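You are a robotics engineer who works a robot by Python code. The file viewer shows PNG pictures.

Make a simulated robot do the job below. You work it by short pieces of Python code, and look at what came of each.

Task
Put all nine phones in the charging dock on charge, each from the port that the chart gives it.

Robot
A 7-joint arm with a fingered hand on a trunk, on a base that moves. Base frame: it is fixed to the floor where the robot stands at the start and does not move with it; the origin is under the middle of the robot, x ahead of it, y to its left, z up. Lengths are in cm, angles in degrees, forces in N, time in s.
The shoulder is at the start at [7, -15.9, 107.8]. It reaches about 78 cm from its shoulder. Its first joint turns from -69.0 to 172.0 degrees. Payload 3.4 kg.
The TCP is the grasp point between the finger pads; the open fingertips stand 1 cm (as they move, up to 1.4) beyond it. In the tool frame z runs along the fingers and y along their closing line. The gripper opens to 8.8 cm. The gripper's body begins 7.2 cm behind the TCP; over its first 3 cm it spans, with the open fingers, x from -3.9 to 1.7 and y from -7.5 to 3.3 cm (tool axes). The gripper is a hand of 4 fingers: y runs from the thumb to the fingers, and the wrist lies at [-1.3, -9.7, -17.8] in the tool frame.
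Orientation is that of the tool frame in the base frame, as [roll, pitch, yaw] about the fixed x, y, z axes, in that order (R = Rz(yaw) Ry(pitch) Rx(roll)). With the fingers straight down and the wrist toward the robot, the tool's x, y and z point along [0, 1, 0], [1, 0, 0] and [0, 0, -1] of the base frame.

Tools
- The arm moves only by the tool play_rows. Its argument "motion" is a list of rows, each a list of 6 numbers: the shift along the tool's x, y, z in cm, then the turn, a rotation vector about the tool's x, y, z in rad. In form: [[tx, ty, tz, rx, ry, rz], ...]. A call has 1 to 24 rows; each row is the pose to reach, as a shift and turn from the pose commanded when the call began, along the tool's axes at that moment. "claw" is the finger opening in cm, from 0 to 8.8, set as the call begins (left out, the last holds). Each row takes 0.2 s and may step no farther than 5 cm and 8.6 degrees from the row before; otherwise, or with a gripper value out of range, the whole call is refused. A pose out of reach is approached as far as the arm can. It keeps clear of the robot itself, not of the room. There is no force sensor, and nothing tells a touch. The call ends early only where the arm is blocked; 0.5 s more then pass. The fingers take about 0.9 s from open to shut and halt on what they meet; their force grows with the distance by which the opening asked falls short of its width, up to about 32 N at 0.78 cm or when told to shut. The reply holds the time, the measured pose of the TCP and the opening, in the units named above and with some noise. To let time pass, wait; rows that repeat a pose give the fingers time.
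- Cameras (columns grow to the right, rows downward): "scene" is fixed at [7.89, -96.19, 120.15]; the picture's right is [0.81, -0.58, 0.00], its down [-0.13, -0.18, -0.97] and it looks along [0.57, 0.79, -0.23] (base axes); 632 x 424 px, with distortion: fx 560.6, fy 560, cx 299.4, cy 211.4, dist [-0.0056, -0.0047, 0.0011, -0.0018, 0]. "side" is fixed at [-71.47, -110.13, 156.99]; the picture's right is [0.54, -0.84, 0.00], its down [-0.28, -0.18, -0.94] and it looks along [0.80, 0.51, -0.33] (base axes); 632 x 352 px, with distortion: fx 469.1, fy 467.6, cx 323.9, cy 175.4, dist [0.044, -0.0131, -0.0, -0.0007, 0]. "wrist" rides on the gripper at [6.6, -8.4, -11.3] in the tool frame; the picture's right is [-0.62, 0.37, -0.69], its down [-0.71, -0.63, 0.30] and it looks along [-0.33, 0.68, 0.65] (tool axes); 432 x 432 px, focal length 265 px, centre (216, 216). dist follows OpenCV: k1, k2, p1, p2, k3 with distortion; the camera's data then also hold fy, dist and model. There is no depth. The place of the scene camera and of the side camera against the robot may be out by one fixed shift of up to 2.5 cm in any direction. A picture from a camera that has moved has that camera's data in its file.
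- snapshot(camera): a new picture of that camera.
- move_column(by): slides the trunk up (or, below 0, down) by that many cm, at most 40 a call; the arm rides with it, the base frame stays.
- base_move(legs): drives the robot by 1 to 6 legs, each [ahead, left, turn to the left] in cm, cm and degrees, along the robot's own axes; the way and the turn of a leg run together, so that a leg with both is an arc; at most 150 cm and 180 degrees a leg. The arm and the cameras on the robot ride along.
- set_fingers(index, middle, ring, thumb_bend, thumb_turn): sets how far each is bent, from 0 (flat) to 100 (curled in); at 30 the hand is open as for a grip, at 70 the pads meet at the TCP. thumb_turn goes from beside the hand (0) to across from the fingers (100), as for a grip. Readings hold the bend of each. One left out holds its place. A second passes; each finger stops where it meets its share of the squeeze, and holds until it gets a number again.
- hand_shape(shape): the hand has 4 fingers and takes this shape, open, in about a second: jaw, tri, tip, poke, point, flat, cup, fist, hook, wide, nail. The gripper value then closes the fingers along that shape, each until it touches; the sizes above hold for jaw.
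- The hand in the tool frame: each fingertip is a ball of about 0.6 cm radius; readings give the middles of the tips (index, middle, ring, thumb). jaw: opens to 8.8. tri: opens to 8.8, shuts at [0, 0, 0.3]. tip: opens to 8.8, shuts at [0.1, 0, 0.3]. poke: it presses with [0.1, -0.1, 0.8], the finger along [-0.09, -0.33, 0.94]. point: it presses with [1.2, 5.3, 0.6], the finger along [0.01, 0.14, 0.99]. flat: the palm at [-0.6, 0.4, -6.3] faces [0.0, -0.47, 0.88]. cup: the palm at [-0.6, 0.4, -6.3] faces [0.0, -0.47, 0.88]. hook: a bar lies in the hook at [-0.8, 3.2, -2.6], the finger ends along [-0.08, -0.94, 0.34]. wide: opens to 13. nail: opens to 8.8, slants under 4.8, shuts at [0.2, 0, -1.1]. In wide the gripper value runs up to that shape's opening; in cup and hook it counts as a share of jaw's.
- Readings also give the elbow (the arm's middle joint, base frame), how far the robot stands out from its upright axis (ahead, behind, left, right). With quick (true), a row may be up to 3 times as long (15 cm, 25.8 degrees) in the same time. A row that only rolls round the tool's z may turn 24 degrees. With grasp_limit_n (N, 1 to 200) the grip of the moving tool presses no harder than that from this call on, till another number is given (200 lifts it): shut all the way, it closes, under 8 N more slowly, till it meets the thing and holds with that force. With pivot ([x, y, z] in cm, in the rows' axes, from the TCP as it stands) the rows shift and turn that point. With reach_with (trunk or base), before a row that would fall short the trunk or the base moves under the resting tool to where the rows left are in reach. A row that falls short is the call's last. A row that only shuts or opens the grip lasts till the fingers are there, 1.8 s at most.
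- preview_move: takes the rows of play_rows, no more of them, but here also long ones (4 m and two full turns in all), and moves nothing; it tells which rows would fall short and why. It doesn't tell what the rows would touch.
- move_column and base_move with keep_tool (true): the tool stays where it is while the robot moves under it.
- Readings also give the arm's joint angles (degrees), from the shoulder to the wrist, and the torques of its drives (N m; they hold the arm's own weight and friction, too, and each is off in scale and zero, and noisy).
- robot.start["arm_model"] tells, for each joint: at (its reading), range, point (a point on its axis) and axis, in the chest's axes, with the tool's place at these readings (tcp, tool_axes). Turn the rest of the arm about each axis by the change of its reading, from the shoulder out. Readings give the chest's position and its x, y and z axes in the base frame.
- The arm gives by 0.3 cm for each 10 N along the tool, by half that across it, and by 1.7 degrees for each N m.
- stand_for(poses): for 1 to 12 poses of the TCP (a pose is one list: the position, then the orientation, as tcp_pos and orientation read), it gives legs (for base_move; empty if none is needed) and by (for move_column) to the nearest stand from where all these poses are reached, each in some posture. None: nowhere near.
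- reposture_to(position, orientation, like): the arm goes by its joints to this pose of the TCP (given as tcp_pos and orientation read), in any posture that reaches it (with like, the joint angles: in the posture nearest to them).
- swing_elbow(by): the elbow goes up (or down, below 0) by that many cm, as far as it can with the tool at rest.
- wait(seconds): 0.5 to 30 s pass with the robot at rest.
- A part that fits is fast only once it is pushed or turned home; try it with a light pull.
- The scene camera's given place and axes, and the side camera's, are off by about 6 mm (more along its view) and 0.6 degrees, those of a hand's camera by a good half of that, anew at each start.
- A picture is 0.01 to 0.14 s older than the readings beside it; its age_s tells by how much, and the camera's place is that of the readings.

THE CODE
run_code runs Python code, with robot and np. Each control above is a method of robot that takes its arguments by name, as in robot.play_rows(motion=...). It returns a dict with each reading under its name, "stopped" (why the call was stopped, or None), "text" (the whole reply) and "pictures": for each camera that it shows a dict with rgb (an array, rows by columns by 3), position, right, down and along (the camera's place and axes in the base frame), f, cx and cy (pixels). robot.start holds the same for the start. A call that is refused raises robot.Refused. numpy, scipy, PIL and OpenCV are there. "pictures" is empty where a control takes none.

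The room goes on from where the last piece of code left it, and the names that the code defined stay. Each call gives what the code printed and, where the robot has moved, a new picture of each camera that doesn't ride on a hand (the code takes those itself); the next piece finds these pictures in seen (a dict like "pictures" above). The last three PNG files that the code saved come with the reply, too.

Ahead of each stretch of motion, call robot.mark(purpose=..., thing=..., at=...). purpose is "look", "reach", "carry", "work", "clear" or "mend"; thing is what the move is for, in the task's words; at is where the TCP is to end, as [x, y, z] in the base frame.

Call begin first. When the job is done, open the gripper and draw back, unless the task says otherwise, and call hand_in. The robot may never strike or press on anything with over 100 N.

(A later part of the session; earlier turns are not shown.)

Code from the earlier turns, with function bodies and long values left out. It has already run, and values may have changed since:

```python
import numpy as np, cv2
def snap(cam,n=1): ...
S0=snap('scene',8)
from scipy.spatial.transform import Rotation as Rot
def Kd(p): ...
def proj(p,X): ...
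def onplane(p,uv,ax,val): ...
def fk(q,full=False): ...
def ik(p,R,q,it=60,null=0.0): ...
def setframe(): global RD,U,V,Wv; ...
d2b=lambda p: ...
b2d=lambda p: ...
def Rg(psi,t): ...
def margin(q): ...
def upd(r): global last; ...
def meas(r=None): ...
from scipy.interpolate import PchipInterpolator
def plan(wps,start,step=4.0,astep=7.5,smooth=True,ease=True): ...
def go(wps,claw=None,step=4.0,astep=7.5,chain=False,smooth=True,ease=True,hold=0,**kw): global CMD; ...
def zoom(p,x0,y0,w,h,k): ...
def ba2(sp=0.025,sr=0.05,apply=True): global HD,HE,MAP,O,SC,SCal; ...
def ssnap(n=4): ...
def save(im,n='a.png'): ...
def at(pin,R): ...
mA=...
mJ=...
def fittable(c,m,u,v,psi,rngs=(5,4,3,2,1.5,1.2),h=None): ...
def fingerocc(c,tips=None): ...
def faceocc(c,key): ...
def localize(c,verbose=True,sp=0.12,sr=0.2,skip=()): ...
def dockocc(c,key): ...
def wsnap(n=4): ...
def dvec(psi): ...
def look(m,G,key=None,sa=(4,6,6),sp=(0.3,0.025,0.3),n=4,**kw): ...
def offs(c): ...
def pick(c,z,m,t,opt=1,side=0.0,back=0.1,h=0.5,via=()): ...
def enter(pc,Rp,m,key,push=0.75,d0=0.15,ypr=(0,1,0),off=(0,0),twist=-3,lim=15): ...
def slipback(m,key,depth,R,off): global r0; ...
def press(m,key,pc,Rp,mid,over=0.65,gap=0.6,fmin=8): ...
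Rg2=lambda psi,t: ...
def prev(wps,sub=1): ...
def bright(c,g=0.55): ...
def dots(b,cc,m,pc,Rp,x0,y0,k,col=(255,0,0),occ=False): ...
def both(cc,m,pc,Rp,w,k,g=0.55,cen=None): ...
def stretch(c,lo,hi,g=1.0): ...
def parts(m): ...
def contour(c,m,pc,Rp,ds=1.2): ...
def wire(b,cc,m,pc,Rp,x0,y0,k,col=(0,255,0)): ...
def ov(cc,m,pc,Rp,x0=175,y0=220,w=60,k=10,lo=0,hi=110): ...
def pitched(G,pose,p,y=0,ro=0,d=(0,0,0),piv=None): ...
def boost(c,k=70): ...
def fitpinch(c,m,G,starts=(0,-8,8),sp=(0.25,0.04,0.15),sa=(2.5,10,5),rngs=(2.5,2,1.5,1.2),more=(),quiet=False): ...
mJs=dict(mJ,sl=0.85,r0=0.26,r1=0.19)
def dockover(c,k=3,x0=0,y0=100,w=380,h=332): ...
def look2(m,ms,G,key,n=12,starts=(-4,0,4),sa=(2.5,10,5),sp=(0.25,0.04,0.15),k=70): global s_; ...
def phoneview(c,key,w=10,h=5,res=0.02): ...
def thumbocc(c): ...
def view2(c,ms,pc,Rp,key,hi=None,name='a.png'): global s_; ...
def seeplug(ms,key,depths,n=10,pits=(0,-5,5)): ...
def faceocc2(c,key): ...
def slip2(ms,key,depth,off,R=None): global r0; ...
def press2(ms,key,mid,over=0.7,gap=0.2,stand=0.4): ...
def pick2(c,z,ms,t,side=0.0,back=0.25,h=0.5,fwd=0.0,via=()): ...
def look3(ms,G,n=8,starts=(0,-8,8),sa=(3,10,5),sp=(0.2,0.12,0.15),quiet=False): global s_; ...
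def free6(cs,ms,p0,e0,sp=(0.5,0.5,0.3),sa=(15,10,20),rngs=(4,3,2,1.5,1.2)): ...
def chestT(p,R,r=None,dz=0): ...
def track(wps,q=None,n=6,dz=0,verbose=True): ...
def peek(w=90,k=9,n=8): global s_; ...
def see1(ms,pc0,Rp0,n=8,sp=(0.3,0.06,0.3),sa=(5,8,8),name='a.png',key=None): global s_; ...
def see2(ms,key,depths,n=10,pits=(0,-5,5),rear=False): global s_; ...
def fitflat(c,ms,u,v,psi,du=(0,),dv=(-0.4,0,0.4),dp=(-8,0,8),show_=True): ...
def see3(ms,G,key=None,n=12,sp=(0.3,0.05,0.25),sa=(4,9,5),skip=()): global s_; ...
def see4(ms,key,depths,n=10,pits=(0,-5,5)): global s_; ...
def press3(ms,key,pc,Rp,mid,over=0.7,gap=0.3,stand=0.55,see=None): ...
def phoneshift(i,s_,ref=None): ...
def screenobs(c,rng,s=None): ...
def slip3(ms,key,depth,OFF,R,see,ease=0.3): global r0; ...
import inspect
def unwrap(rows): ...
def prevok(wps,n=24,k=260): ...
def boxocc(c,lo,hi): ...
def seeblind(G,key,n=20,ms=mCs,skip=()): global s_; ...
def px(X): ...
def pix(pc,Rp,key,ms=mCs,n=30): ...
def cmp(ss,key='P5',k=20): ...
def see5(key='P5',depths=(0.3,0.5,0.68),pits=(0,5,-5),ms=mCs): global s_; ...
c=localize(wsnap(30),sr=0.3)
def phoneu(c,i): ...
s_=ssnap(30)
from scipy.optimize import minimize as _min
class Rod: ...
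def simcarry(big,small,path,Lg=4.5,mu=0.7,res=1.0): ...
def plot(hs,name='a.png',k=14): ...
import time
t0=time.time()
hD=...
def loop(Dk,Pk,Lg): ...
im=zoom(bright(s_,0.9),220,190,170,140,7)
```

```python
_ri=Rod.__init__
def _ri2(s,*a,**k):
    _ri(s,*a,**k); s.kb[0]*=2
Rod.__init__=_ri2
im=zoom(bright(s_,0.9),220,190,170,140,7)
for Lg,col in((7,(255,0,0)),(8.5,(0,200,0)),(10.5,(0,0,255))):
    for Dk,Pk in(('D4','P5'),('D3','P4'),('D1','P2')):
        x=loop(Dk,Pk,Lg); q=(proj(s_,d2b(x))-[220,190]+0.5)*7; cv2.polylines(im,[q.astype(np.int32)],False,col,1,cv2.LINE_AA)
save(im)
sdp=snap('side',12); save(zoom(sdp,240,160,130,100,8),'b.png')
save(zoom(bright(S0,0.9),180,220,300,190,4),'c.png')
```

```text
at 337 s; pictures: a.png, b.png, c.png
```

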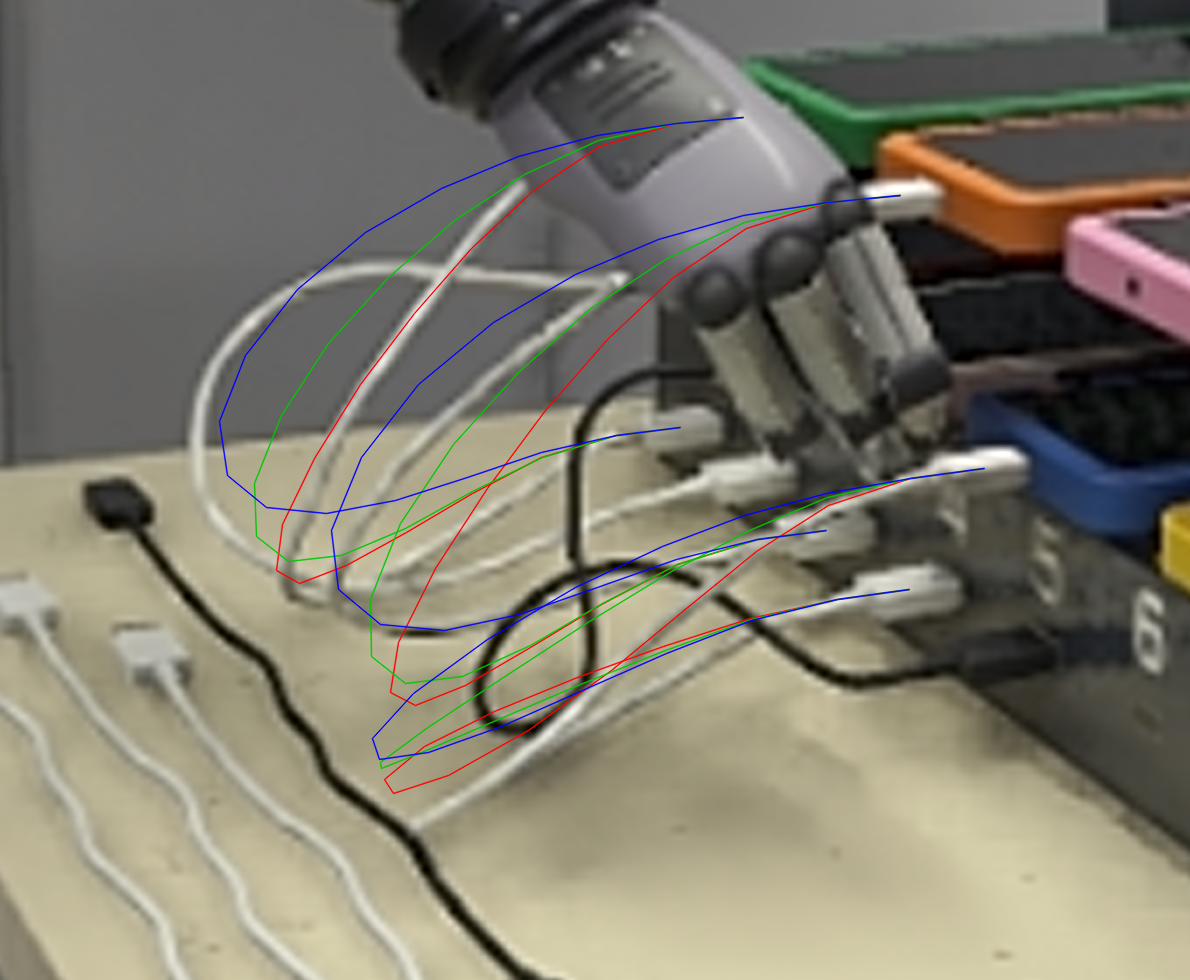

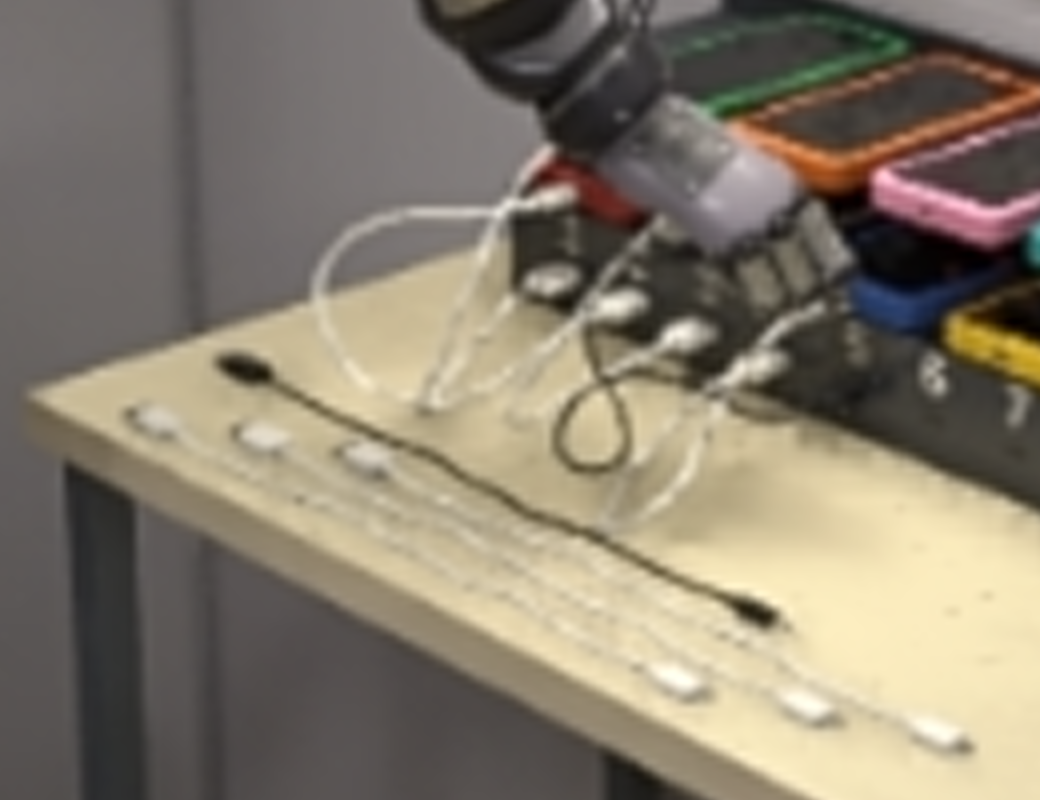

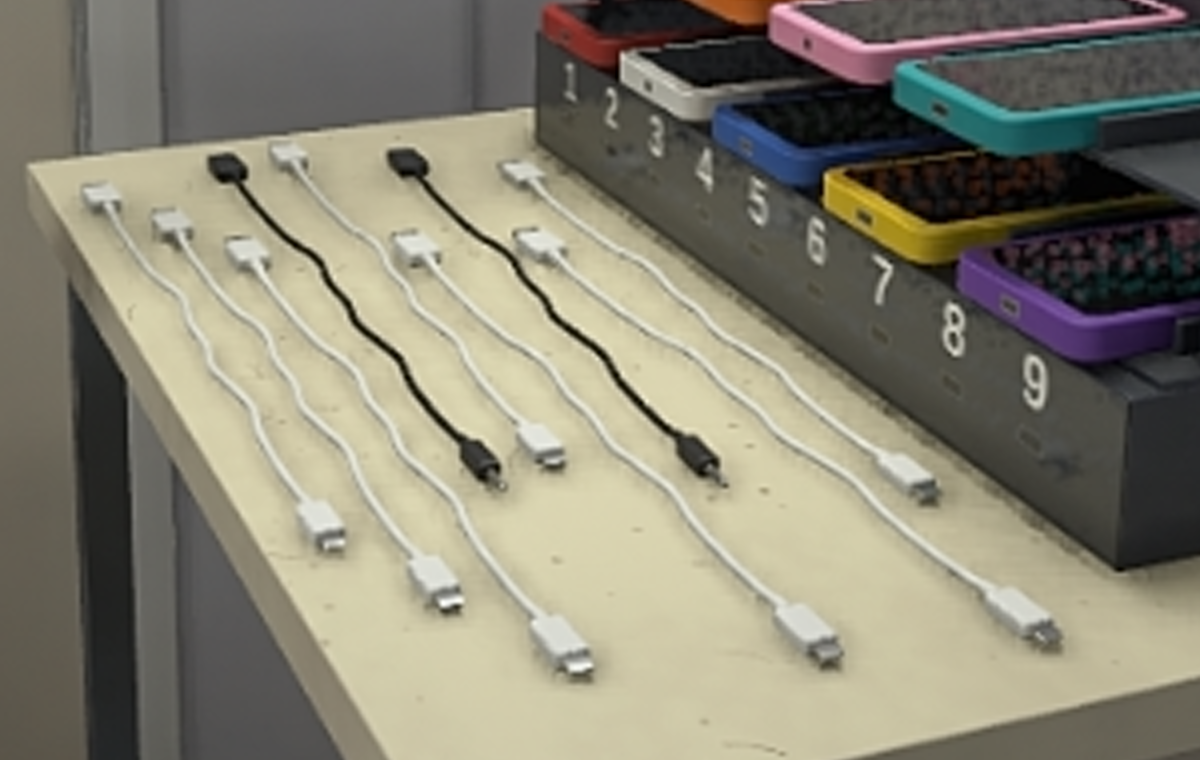

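```python
BIG=dict(D=(-16.4,25.5),C=(-18.75,13),B=(-21.1,17.9),A=(-23.4,23)); SM=dict(D=(-16.6,-10.3),C=(-18.7,-22.8),B=(-21.04,-17.9),A=(-23.2,-13)); TV=dict(D=-10,C=-5,B=-15,A=-20); CO=dict(D=(0,0,0),C=(0,150,0),B=(0,0,255),A=(255,0,0))
def lowpath(k,H=13,uin=-13):
    u,v=BIG[k]; tv=TV[k]
    return [(u,v,2.5,90),(u,v-5,H-3,88),((u+uin)/2,(v+tv)/2+2,H,70),(uin+1,tv+3,H-1,30),(-8,tv,5,0),(-1.2,tv,2.54,0)]
ims=[]
for mu in (0.5,1.0):
    hs=[(simcarry(BIG[k],SM[k],lowpath(k),7.5,mu),CO[k]) for k in 'DCBA']; ims.append(plot(hs,k=11))
    for k,(h,_) in zip('DCBA',hs): e=h[-1]; print(mu,k,e[-2:].mean(0).round(1),'%.0f'%np.degrees(np.arctan2(*(e[-1]-e[-2])[[1,0]])))
save(np.vstack(ims))
```

```text
0.5 D [-9.3 -6.2  0.2] -48
0.5 C [-18.8 -23.8   0.2] -63
0.5 B [-21.9 -18.5   0.2] -60
0.5 A [-18.2  -5.4   0.2] 40
1.0 D [-16.1  -9.9   0.2] -106
1.0 C [-18.7 -22.5   0.2] -88
1.0 B [-21.4 -17.6   0.2] -78
1.0 A [-21.5 -10.2   0.2] 34
at 337 s; pictures: a.png
```

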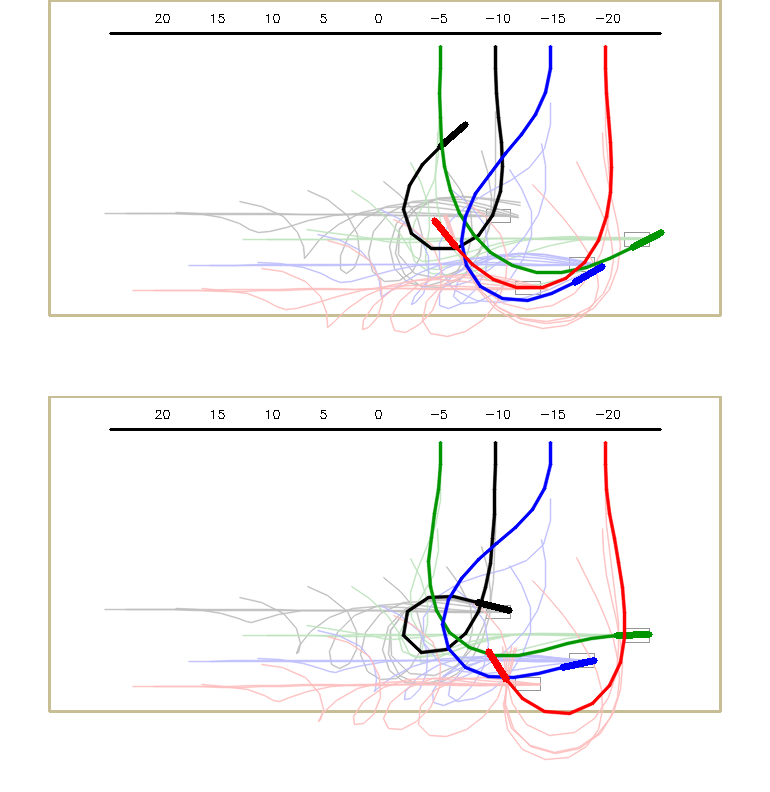

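```python
def rep(h):
    e=h[-1]; low=np.concatenate([x[x[:,2]<0.6] for x in h[3:]])
    return 'end',e[-2:].mean(0)[:2].round(1).tolist(),'psi %.0f'%np.degrees(np.arctan2(*(e[-1]-e[-2])[[1,0]])),'umin %.1f'%low[:,0].min()
cands=[[(-16.4,25.3,1.2,90),(-16.4,10,1.5,90),(-15.5,4,5,75),(-13,-3,8,45),(-8,-9,5,10),(-1.2,-10,2.54,0)],
[(-16.4,25.3,2,90),(-16.4,15,3,90),(-16,5,4,90),(-14,-3,7,80),(-9,-8,7,50),(-6,-10,4,10),(-1.2,-10,2.54,0)],
[(-16.4,25.3,2,90),(-16,18,8,90),(-13,8,15,95),(-9,-2,15,90),(-7,-8,10,50),(-6,-10,4,10),(-1.2,-10,2.54,0)],
[(-16.4,25.3,2,90),(-17,18,6,80),(-17,8,8,60),(-14,-2,9,40),(-9,-8,6,15),(-6,-10,4,0),(-1.2,-10,2.54,0)]]
cols=[(0,0,0),(0,150,0),(0,0,255),(255,0,0)]; ims=[]
for mu in (0.5,1.0):
    hs=[(simcarry(BIG['D'],SM['D'],p_,7.8,mu),cl) for p_,cl in zip(cands,cols)]; ims.append(plot(hs,k=11))
    for h,_ in hs: print(mu,rep(h))
save(np.vstack(ims))
```

```text
0.5 ('end', [-16.5, -33.0], 'psi -69', 'umin -20.9')
0.5 ('end', [-18.3, -37.8], 'psi -102', 'umin -18.8')
0.5 ('end', [-18.7, -16.2], 'psi -51', 'umin -22.7')
0.5 ('end', [-17.3, -18.5], 'psi -51', 'umin -22.0')
1.0 ('end', [-16.7, -19.6], 'psi -24', 'umin -25.2')
1.0 ('end', [-16.7, -16.2], 'psi -49', 'umin -22.3')
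1.0 ('end', [-17.2, -11.3], 'psi -73', 'umin -18.2')
1.0 ('end', [-15.9, -11.3], 'psi -122', 'umin -19.7')
at 337 s; pictures: a.png
```

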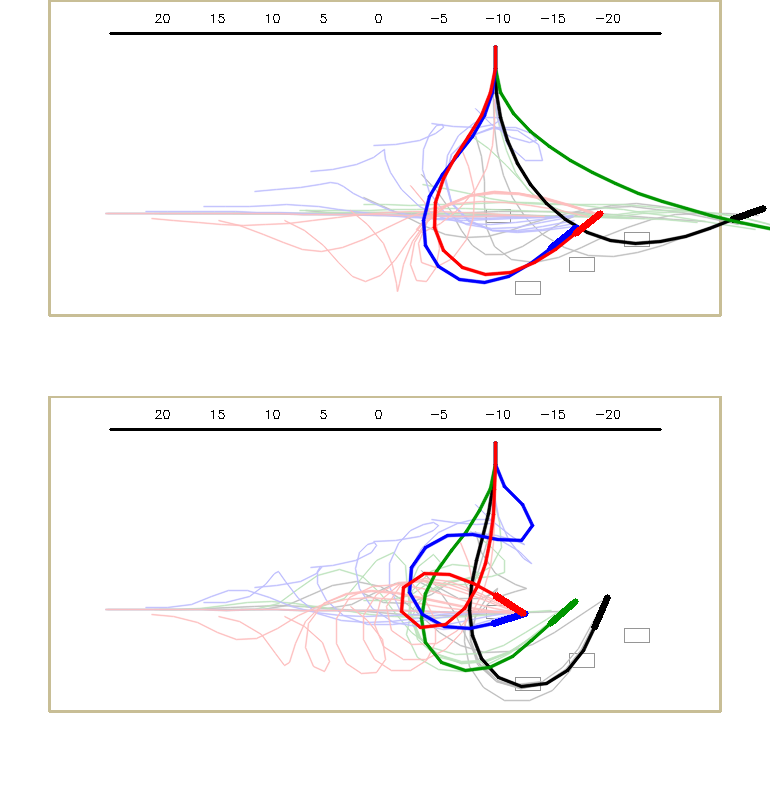

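```python
def simcarry(big,small,path,Lg=7.8,mu=0.7,res=1.0,mp=18):
    "path: list of (u,v,h,psi[,pitch]) of the big plug's centre"
    b=np.r_[big[:2],0.3]; e=np.r_[small[:2],0.2]; d=(e-b)/np.linalg.norm(e-b); a0=b+d*2.0; a1=e-d*1.9
    pts=[b]+[a0+(a1-a0)*i/14+[0.12*np.sin(i*1.3),0,0] for i in range(15)]+[e+d*1.1]; R=Rod(pts,Lg,mu,mp); R.x[2:,2]=0.19
    W=np.array([[b[0],b[1],0.3,90,0]]+[list(p)+[0]*(5-len(p)) for p in path],float); sl=np.r_[0,np.cumsum(np.maximum(np.linalg.norm(np.diff(W[:,:3],axis=0),axis=1),np.abs(np.diff(W[:,3]))/6))]; f=PchipInterpolator(sl,W); hist=[]
    for t in np.linspace(0,sl[-1],int(sl[-1]/res)+1)[1:]:
        q=f(t); pt=np.radians(q[4]); R.step(q[:3],q[:3]-R.l[0]*(dvec(q[3])*np.cos(pt)+[0,0,np.sin(pt)])); hist.append(R.x.copy())
    return hist
cands=[('D',[(-16.6,25,3,90),(-17.5,20,15,85,10),(-16,12,27,50,20),(-13,2,30,-10,20),(-10,-6,20,-25,10),(-8,-10,8,-10),(-6,-10,3.5,0),(-1.2,-10,2.54,0)]),
('D',[(-16.6,25,3,90),(-17.5,19,15,85,10),(-17,10,25,50,20),(-14,-2,26,-10,20),(-10,-9,18,-25,10),(-8,-11,8,-10),(-6,-10,3.5,0),(-1.2,-10,2.54,0)]),
('A',[(-23.4,22.5,3,90),(-23,16,15,85,10),(-21,5,26,50,20),(-16,-7,28,-10,20),(-11,-15,19,-25,10),(-8,-20,8,-10),(-6,-20,3.5,0),(-1.2,-20,2.54,0)]),
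('A',[(-23.4,22.5,3,90),(-23,15,13,85,5),(-21,2,20,50,10),(-16,-11,21,-10,10),(-11,-20,15,-30,5),(-8,-21,8,-10),(-6,-20,3.5,0),(-1.2,-20,2.54,0)])]
ims=[]
for mu in (0.5,1.0):
    hs=[(simcarry(BIG[k],SM[k],p_,7.8,mu),cl) for (k,p_),cl in zip(cands,cols)]; ims.append(plot(hs,k=11))
    for h,_ in hs: print(mu,rep(h))
save(np.vstack(ims))
```

```text
0.5 ('end', [-12.3, -1.2], 'psi 1', 'umin -24.6')
0.5 ('end', [-18.2, -10.8], 'psi -50', 'umin -22.0')
0.5 ('end', [-24.4, -12.7], 'psi -107', 'umin -24.8')
0.5 ('end', [-25.0, -13.5], 'psi -106', 'umin -25.4')
1.0 ('end', [-15.1, -8.5], 'psi -71', 'umin -24.4')
1.0 ('end', [-17.5, -10.2], 'psi -55', 'umin -21.2')
1.0 ('end', [-23.1, -12.7], 'psi -96', 'umin -24.1')
1.0 ('end', [-23.3, -12.8], 'psi -90', 'umin -24.2')
at 337 s; pictures: a.png
```

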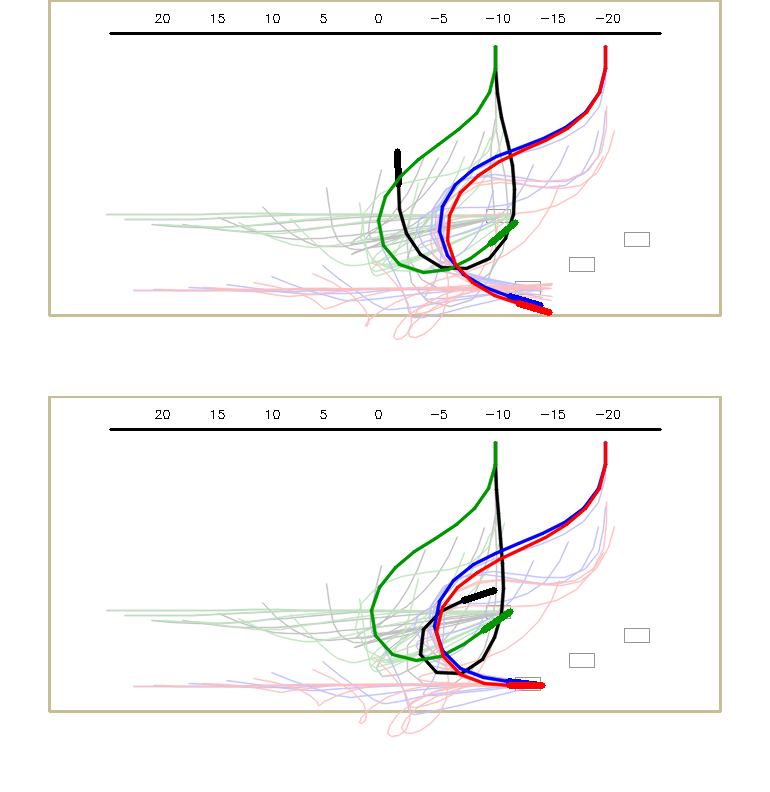

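```python
cands=[('D',[(-16.6,25,3,90),(-17.5,21,16,85,10),(-17,13,29,50,20),(-14,3,35,-20,20),(-12,-1,30,-40,20),(-10,-8,18,-35,10),(-8,-11,8,-10),(-6,-10,3.5,0),(-1.2,-10,2.54,0)]),
('D',[(-16.6,25,3,90),(-17.5,21,16,85,10),(-18,11,29,50,20),(-18,1,35,-30,20),(-17,-4,29,-60,20),(-14,-11,17,-45,10),(-9,-12,8,-10),(-6,-10,3.5,0),(-1.2,-10,2.54,0)]),
('C',[(-18.8,13,3,90),(-18.5,9,10,85,5),(-16,2,16,45,10),(-11,-3,14,0,5),(-8,-5,8,-5),(-6,-5,3.5,0),(-1.2,-5,2.54,0)]),
('B',[(-21.1,17.5,3,90),(-21,12,12,85,5),(-19,1,19,50,10),(-14,-9,19,-10,10),(-10,-15,13,-25,5),(-8,-16,7,-10),(-6,-15,3.5,0),(-1.2,-15,2.54,0)])]
ims=[]
for mu in (0.5,1.0):
    hs=[(simcarry(BIG[k],SM[k],p_,7.8,mu),cl) for (k,p_),cl in zip(cands,cols)]; ims.append(plot(hs,k=11))
    for h,_ in hs: print(mu,rep(h))
save(np.vstack(ims))
```

```text
0.5 ('end', [-16.6, 9.3], 'psi 60', 'umin -21.5')
0.5 ('end', [-19.4, 11.4], 'psi 74', 'umin -22.4')
0.5 ('end', [-18.9, -23.1], 'psi -61', 'umin -23.3')
0.5 ('end', [-21.9, -18.3], 'psi -63', 'umin -24.5')
1.0 ('end', [-18.3, 3.0], 'psi -163', 'umin -19.7')
1.0 ('end', [-20.6, 1.7], 'psi -158', 'umin -22.0')
1.0 ('end', [-18.8, -22.5], 'psi -87', 'umin -20.8')
1.0 ('end', [-21.2, -17.7], 'psi -82', 'umin -22.2')
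at 337 s; pictures: a.png
```

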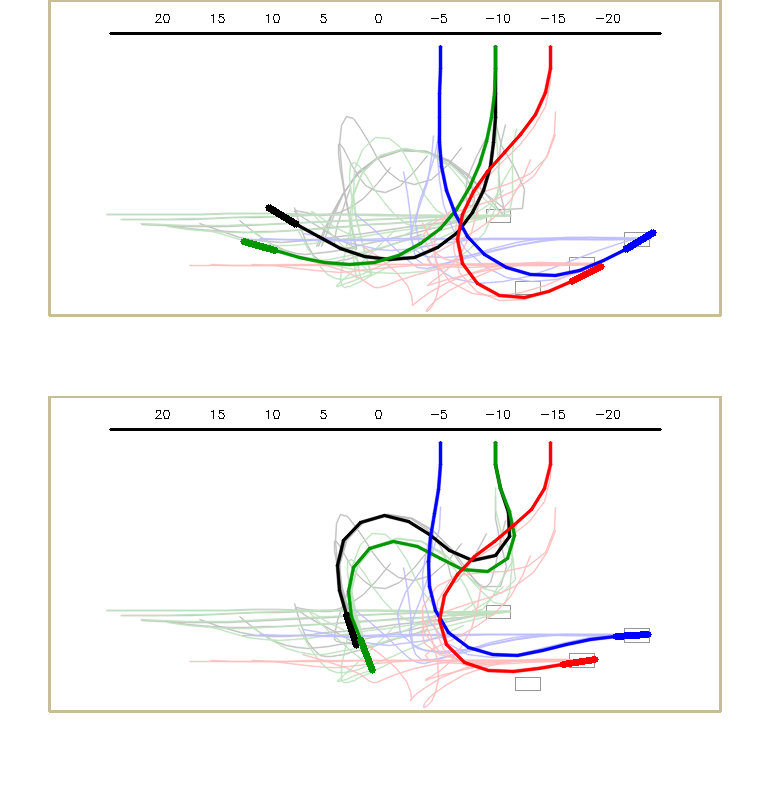

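```python
s_=ssnap(8); cc=proj(s_,c['position'])[0]; im=zoom(bright(s_,0.8),int(cc[0]-25),int(cc[1]-25),50,50,12); cv2.circle(im,tuple(((cc-[int(cc[0]-25),int(cc[1]-25)]+0.5)*12).astype(int).tolist()),4,(255,0,0),-1); save(im,'b.png')
w=[at([-9.5,-1,14],Rg(12,28)),at([-18,3.5,14],Rg(52,27)),at([-20,11,7.5],Rg(86,27)),at([-18.8,12.9,3.0],Rg(90,27))]
print(prevok(w))
robot.mark(purpose='reach',thing='big plug of a white cable',at=at([-18.75,12.9,0.5],Rg(90,27))[0].round(1).tolist())
r0=go(w,claw=2.25,chain=True)
c=fingerocc(localize(wsnap(8),sr=0.3)); boost(c,80); z=fitflat(c,mA,-18.75,12.95,90,du=(-0.2,0,0.2),dp=(-5,0,5)); print(offs(c))
```

```text
(14, 'would fall short: row 7, 8, 9, 10 (row 7: joint 4 at its end (1 is at the shoulder); short by 0.4 cm and 1.0 degrees; another posture of the arm reaches the last pose; with reach_with the robot looks for a place from which the rows are in reach)')
rows 13 t 339.5 tcp [-17.09   2.79  12.97] err [  1.63 -10.47  11.11] ang 44.33 open 2.21 q [152, 51, 5, 144, 30, 53, -21]
loc: tcp shift [0. 0. 0.] rot [0. 0. 0.] sd [0.12 0.12 0.12]  edges 0 
on table [-18.91  12.8   88.46] score 0.65
[ -1.4   10.32 -11.11]
at 339 s; pictures: scene, side, b.png, a.png
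```

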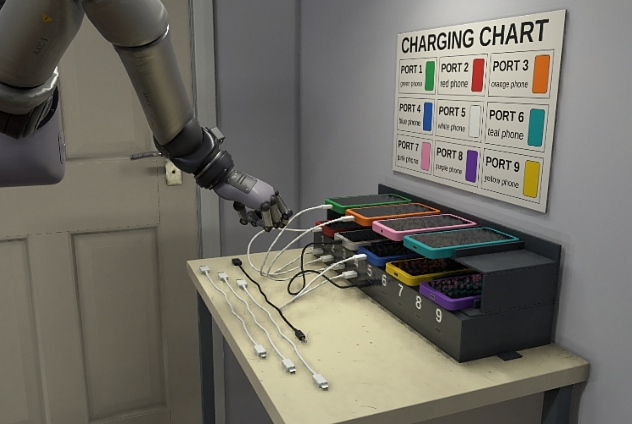

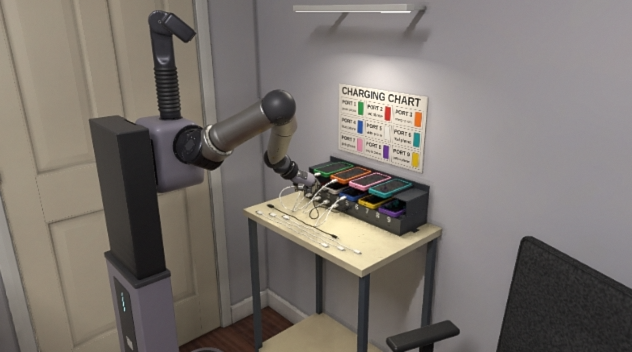

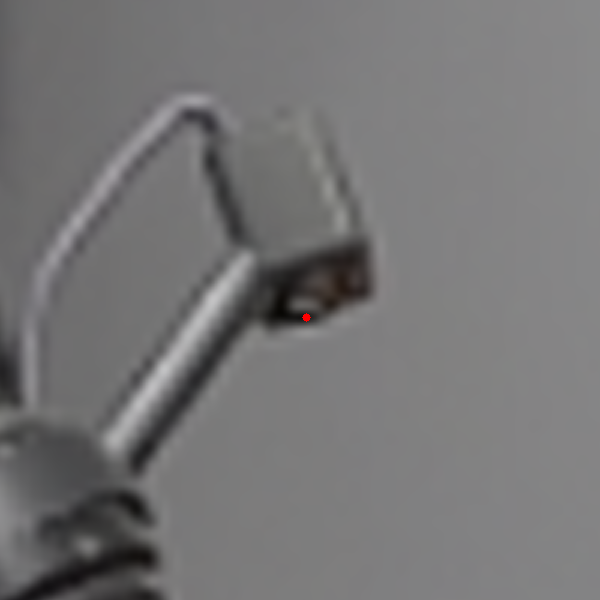

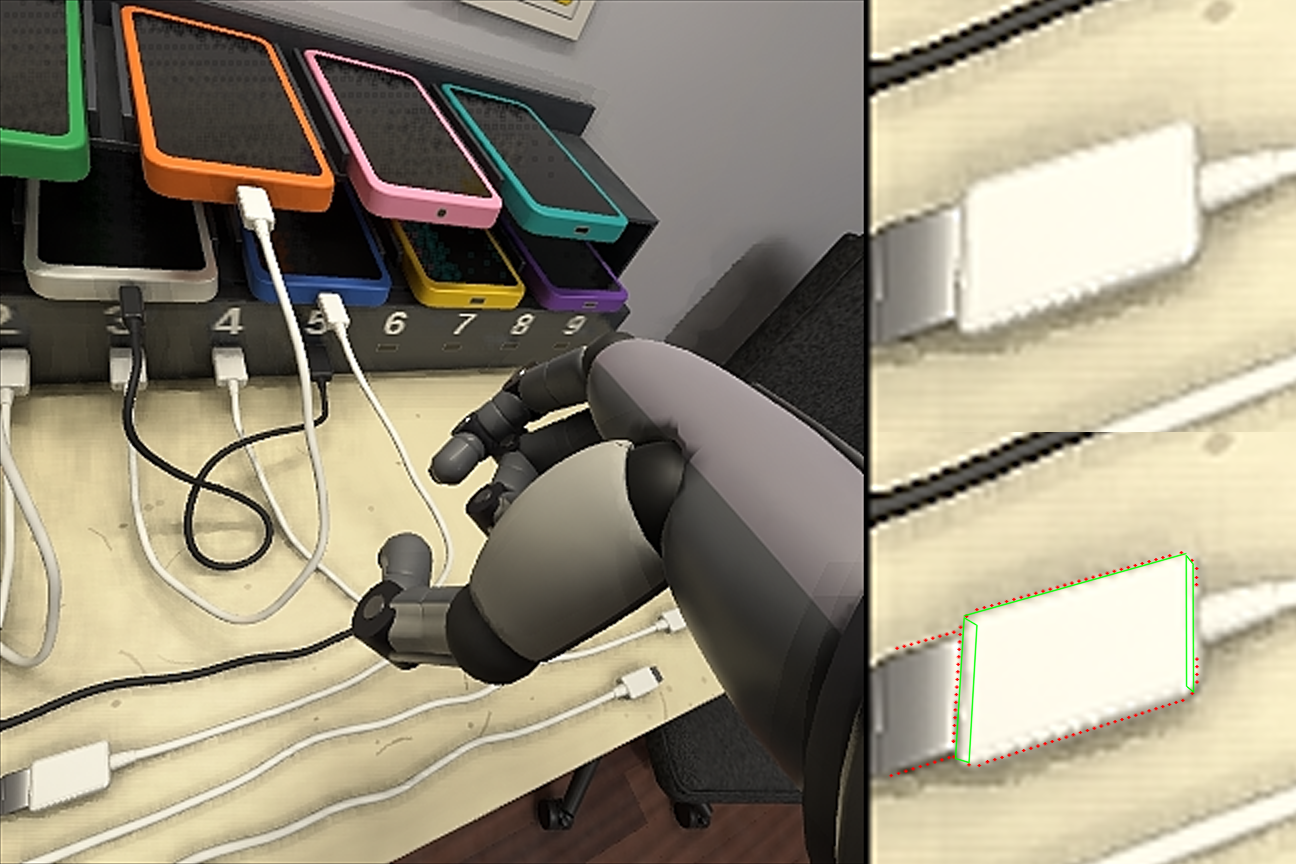

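```python
CMD=meas(); print({k:v for k,v in last.items() if k not in('text','pictures')})
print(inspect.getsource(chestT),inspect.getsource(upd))
WR=np.array([-1.3,-9.7,-17.8]); wr=lambda w:b2d(w[0]+w[1]@WR)
KP=dict(Cp=at([-18.75,12.9,.5],Rg(90,27)),Cl=at([-18.5,9,10],Rg(85,30)),Cm=at([-16,2,16],Rg(45,35)),Dp=at([-16.4,25.3,.5],Rg(90,27)),Dl=at([-17.5,21,16],Rg(85,37)),Dm=at([-17,13,29],Rg(50,45)),Dt=at([-14,3,35],Rg(-20,45)),
Bp=at([-21.1,17.7,.5],Rg(90,27)),Bl=at([-21,12,12],Rg(85,30)),Bm=at([-19,1,19],Rg(50,35)),Ap=at([-23.4,22.8,.5],Rg(90,27)),Al=at([-23,15,13],Rg(85,30)),Am=at([-21,2,20],Rg(50,35)),
D6=at([-2.8,-5,2.5],Rg(0,30)),D9=at([-2.8,-20,2.5],Rg(0,30)),As=at([-23,-13,.5],Rg(-90,7)),Bs=at([-21,-18,.5],Rg(-90,7)),Cs=at([-18.7,-23,.5],Rg2(-90,5)),P9=at([-2,-19.2,7.3],Rg(0,7)),P8=at([-2,-14.4,12.9],Rg2(0,7)),P6=at([-2,-4.8,12.9],Rg(0,25)))
ch=np.array(last['chest position']) if 'chest position' in last else None
print(wr(meas()))
for k,w in KP.items(): print(k,wr(w).round(1))
```

```text
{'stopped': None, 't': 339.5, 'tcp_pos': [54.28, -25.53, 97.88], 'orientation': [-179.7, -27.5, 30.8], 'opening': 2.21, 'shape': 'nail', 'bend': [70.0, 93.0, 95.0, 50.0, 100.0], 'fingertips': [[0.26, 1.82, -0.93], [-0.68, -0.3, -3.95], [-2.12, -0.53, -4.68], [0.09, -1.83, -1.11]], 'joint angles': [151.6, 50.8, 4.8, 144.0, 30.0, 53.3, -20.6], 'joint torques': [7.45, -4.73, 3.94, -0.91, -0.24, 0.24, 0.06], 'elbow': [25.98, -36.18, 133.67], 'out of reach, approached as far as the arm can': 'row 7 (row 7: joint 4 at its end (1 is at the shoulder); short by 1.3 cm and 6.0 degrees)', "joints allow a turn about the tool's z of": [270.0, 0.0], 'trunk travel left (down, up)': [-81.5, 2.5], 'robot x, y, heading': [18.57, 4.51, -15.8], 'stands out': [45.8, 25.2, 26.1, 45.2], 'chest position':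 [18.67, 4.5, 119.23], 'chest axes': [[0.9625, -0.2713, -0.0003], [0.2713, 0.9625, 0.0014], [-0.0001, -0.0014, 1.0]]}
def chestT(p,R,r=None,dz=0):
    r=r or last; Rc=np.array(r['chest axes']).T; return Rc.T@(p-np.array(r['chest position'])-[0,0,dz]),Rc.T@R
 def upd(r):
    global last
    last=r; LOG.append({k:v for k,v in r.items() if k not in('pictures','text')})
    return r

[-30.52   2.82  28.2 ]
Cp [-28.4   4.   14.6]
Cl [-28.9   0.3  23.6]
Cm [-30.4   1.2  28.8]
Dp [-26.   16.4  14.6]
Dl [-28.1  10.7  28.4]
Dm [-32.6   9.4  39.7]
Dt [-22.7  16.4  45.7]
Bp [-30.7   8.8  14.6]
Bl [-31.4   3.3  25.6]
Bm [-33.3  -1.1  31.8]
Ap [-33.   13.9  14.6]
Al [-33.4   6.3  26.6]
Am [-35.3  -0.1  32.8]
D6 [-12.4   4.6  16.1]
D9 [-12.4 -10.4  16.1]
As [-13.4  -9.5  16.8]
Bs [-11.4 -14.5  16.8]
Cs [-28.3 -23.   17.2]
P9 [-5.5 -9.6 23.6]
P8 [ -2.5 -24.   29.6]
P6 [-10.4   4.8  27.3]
at 339 s; pictures: none, as the robot has not moved
```

```python
for px_ in((555,812),(693,815)): print('wheel',b2d(onplane(c,np.array(px_)/2,2,3.0))[:2])
print('seat corner',b2d(onplane(c,np.array((670,800))/2,2,47.0))[:2])
print('base',b2d(np.array([18.57,4.51,0]))[:2])
for sh_ in ((-4,-20),(-6,-14),(-3,-24),(-8,-18)):
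    dv=RD@np.array([sh_[0],sh_[1],0]); out=[]
    for seq in (['Cp','Cl','Cm','D6','Dp','Dl','Dm','Dt','D6'],['Bp','Bl','Bm','D9','Ap','Al','Am','D9','As','P9','Bs','P9','P6','Cs','P8']):
        q=np.array(last['joint angles'])
        for k in seq:
            w=KP[k]; p,R=chestT(w[0]-dv,w[1]); x,Rr=fk(q); rv=Rot.from_matrix(R@Rr.T).as_rotvec(); worst=0
            for s in np.arange(1,9)/8: q,e=ik(x+(p-x)*s,Rot.from_rotvec(rv*s).as_matrix()@Rr,q,it=30,null=0.3)
            out.append('%s:%.0f%s'%(k,margin(q),'!' if e>0.1 else ''))
    print(sh_,' '.join(out))
```

```text
wheel [-38.72 -50.98]
wheel [-49.99 -80.51]
seat corner [-36.59 -41.83]
base [-59.26  22.76]
(-4, -20) Cp:36 Cl:21 Cm:16 D6:26 Dp:22 Dl:34 Dm:23 Dt:11 D6:25 Bp:32 Bl:18 Bm:7 D9:43 Ap:25 Al:18 Am:4 D9:43 As:29 P9:39 Bs:27 P9:39 P6:27 Cs:26 P8:42
(-6, -14) Cp:35 Cl:21 Cm:15 D6:32 Dp:29 Dl:30 Dm:18 Dt:16 D6:31 Bp:34 Bl:16 Bm:7 D9:52 Ap:32 Al:14 Am:3 D9:51 As:27 P9:43 Bs:24 P9:42 P6:33 Cs:36 P8:1!
(-3, -24) Cp:33 Cl:24 Cm:19 D6:21 Dp:15 Dl:29 Dm:29 Dt:7 D6:21 Bp:27 Bl:22 Bm:10 D9:39 Ap:20 Al:23 Am:8 D9:38 As:29 P9:35 Bs:28 P9:35 P6:22 Cs:22 P8:52
(-8, -18) Cp:41 Cl:28 Cm:23 D6:25 Dp:23 Dl:39 Dm:28 Dt:13 D6:25 Bp:34 Bl:24 Bm:14 D9:44 Ap:28 Al:23 Am:10 D9:43 As:24 P9:35 Bs:21 P9:35 P6:26 Cs:36 P8:1!
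at 339 s; pictures: none, as the robot has not moved
```

```python
robot.mark(purpose='reach',thing='big plug of a white cable',at=at([-18.75,12.9,0.5],Rg(90,27))[0].round(1).tolist())
r=upd(robot.base_move(legs=[[-5,-20,0]],keep_tool=True)); print(r['stopped'],r['robot x, y, heading'],r['joint angles'],b2d(meas()[0]),r['chest position']); CMD=meas()
c=localize(wsnap(8),sp=0.8,sr=0.8); print(offs(c))
save(dockover(c,3,0,0,432,300))
```

```text
None [8.4, -13.08, -15.6] [124.4, 13.9, 45.3, 123.0, 56.9, 65.9, -8.9] [-17.09   2.81  12.98] [8.44, -13.3, 119.28]
loc: tcp shift [ 0. -0.  0.] rot [0. 0. 0.] sd [0.8 0.8 0.8]  edges 0 
[-0.  0.  0.]
at 344 s; pictures: scene, side, a.png
```

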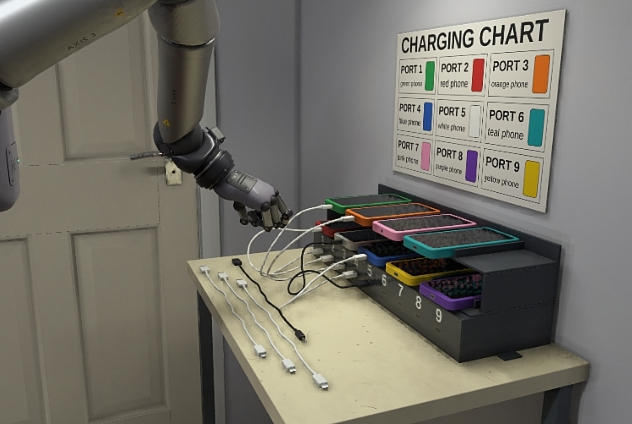

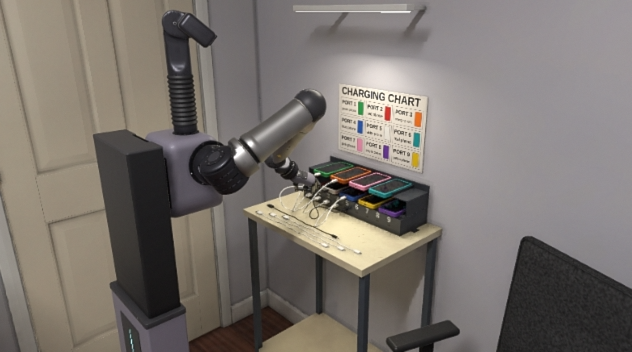

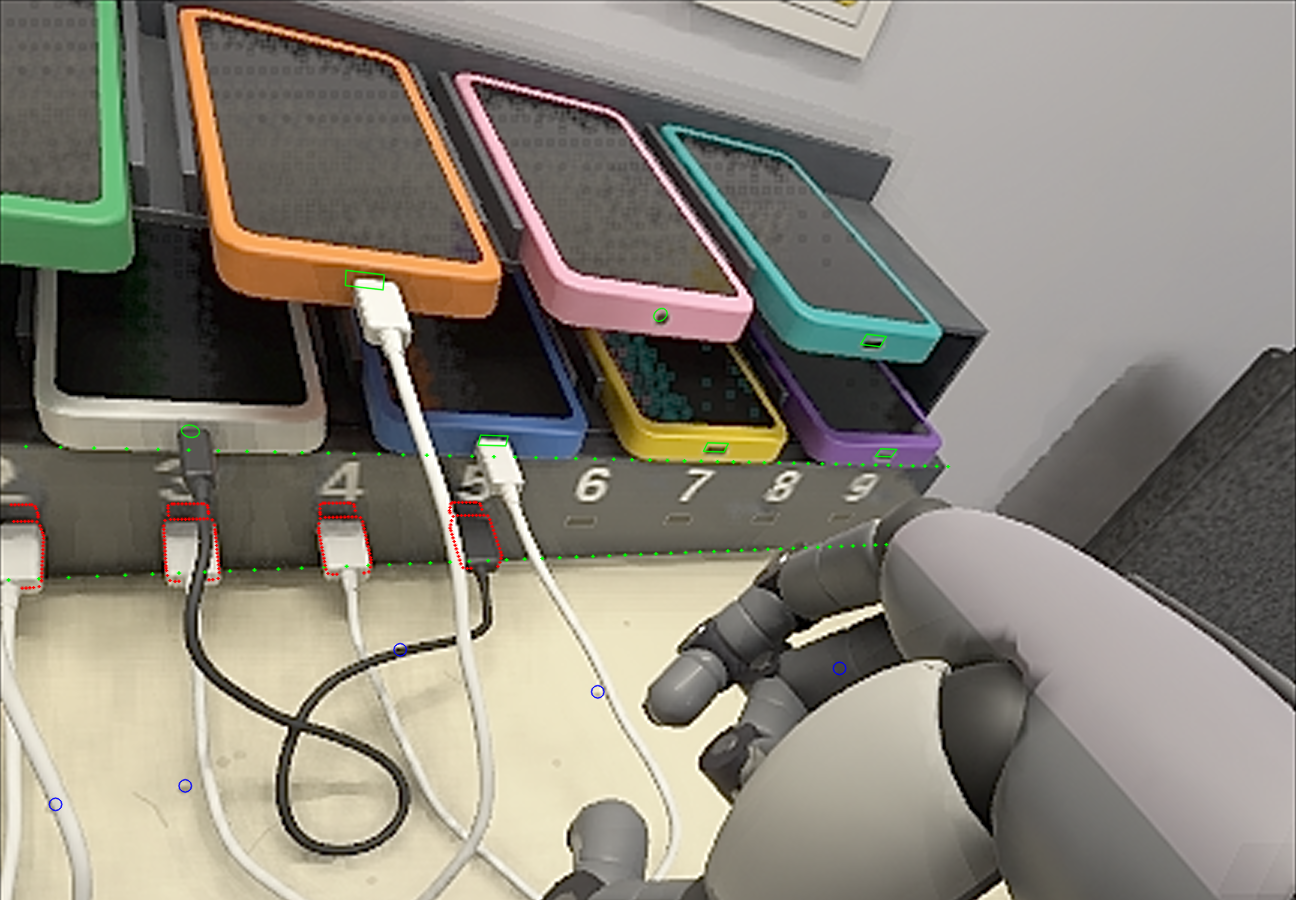

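```python
def gos(w,**kw):
    n,t=prevok(w); assert t.startswith('every row'),t
    return go(w,chain=True,**kw)
r0=gos([at([-20,10.5,8],Rg(82,27)),at([-18.8,12.9,3.0],Rg(90,27))],claw=2.25)
c=fingerocc(localize(wsnap(8),sr=0.3)); boost(c,80); z=fitflat(c,mA,-18.8,12.9,90,du=(-0.2,0,0.2),dp=(-5,0,5)); print(offs(c))
```

```text
rows 7 t 346.8 tcp [-18.69  13.31   1.86] err [0.03 0.05 0.  ] ang 0.62 open 2.21 q [106, 6, 39, 108, 20, 41, -19]
loc: tcp shift [0.04 0.01 0.04] rot [-0.09 -0.03 -0.02] sd [0.09 0.09 0.12] {'T24': 0.0} edges 0 
on table [-18.82  12.78  89.57] score 0.55
[-0.06 -0.07 -0.05]
at 347 s; pictures: scene, side, a.png
```

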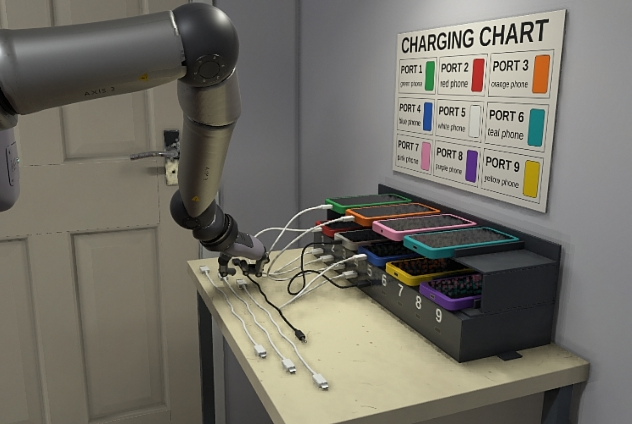

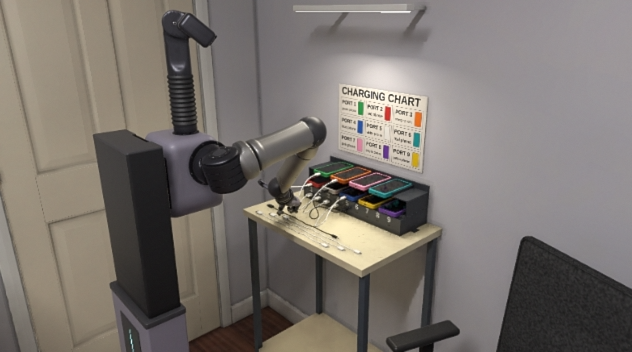

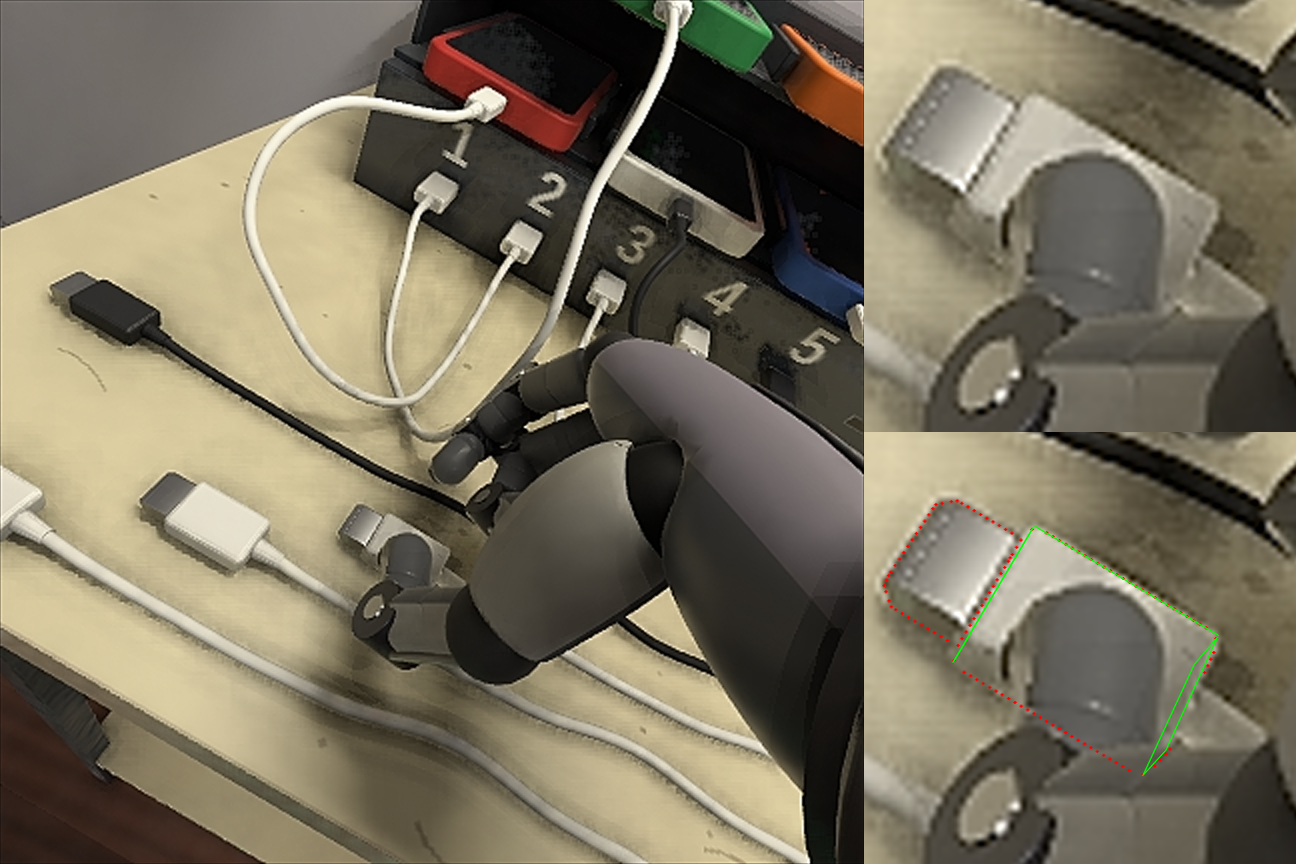

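```python
c,pc,Rp,G=pick(c,z,mA,27,back=0.15,h=0.55)
uw=proj(c,pc)[0]; save(np.hstack([zoom(bright(c,0.8),108,130,216,216,4),ov(c,mA,pc,Rp,x0=int(uw[0]-40),y0=int(uw[1]-36),w=72,k=6,hi=240)]))
```

```text
rows 3 t 347.8 tcp [-18.59  12.87  -0.29] err [ 0.22 -0.05  0.35] ang 0.49 open 2.26 q [101, 6, 39, 106, 16, 41, -18]
down [[-16.77, 12.66, 0.66], [-20.4, 12.42, 0.87]] [-1.54 -2.12 10.54]
grip t 349.0 None open 1.36 tips [0.31, 1.17, -1.16] [0.32, -1.43, -1.19] dock [[-17.48, 12.53, 0.81], [-20.08, 12.54, 0.85]]
[-1.43 -1.78  7.87]
loc: tcp shift [0.   0.05 0.02] rot [-0.04  0.03  0.  ] sd [0.07 0.08 0.12] {'T24': 0.0} edges 0 
fit d [ 0.16 -0.    0.01  0.81 -0.38  1.4 ] sd [1.74 0.97 0.76] rms 0.16 score 0.70
plug [-18.77  12.75   0.44] [90.96  0.39  0.8 ] inhand [ 0.27 -0.13 -0.73] tips mid [-18.78  12.58   0.85]
at 349 s; pictures: scene, side, a.png
```

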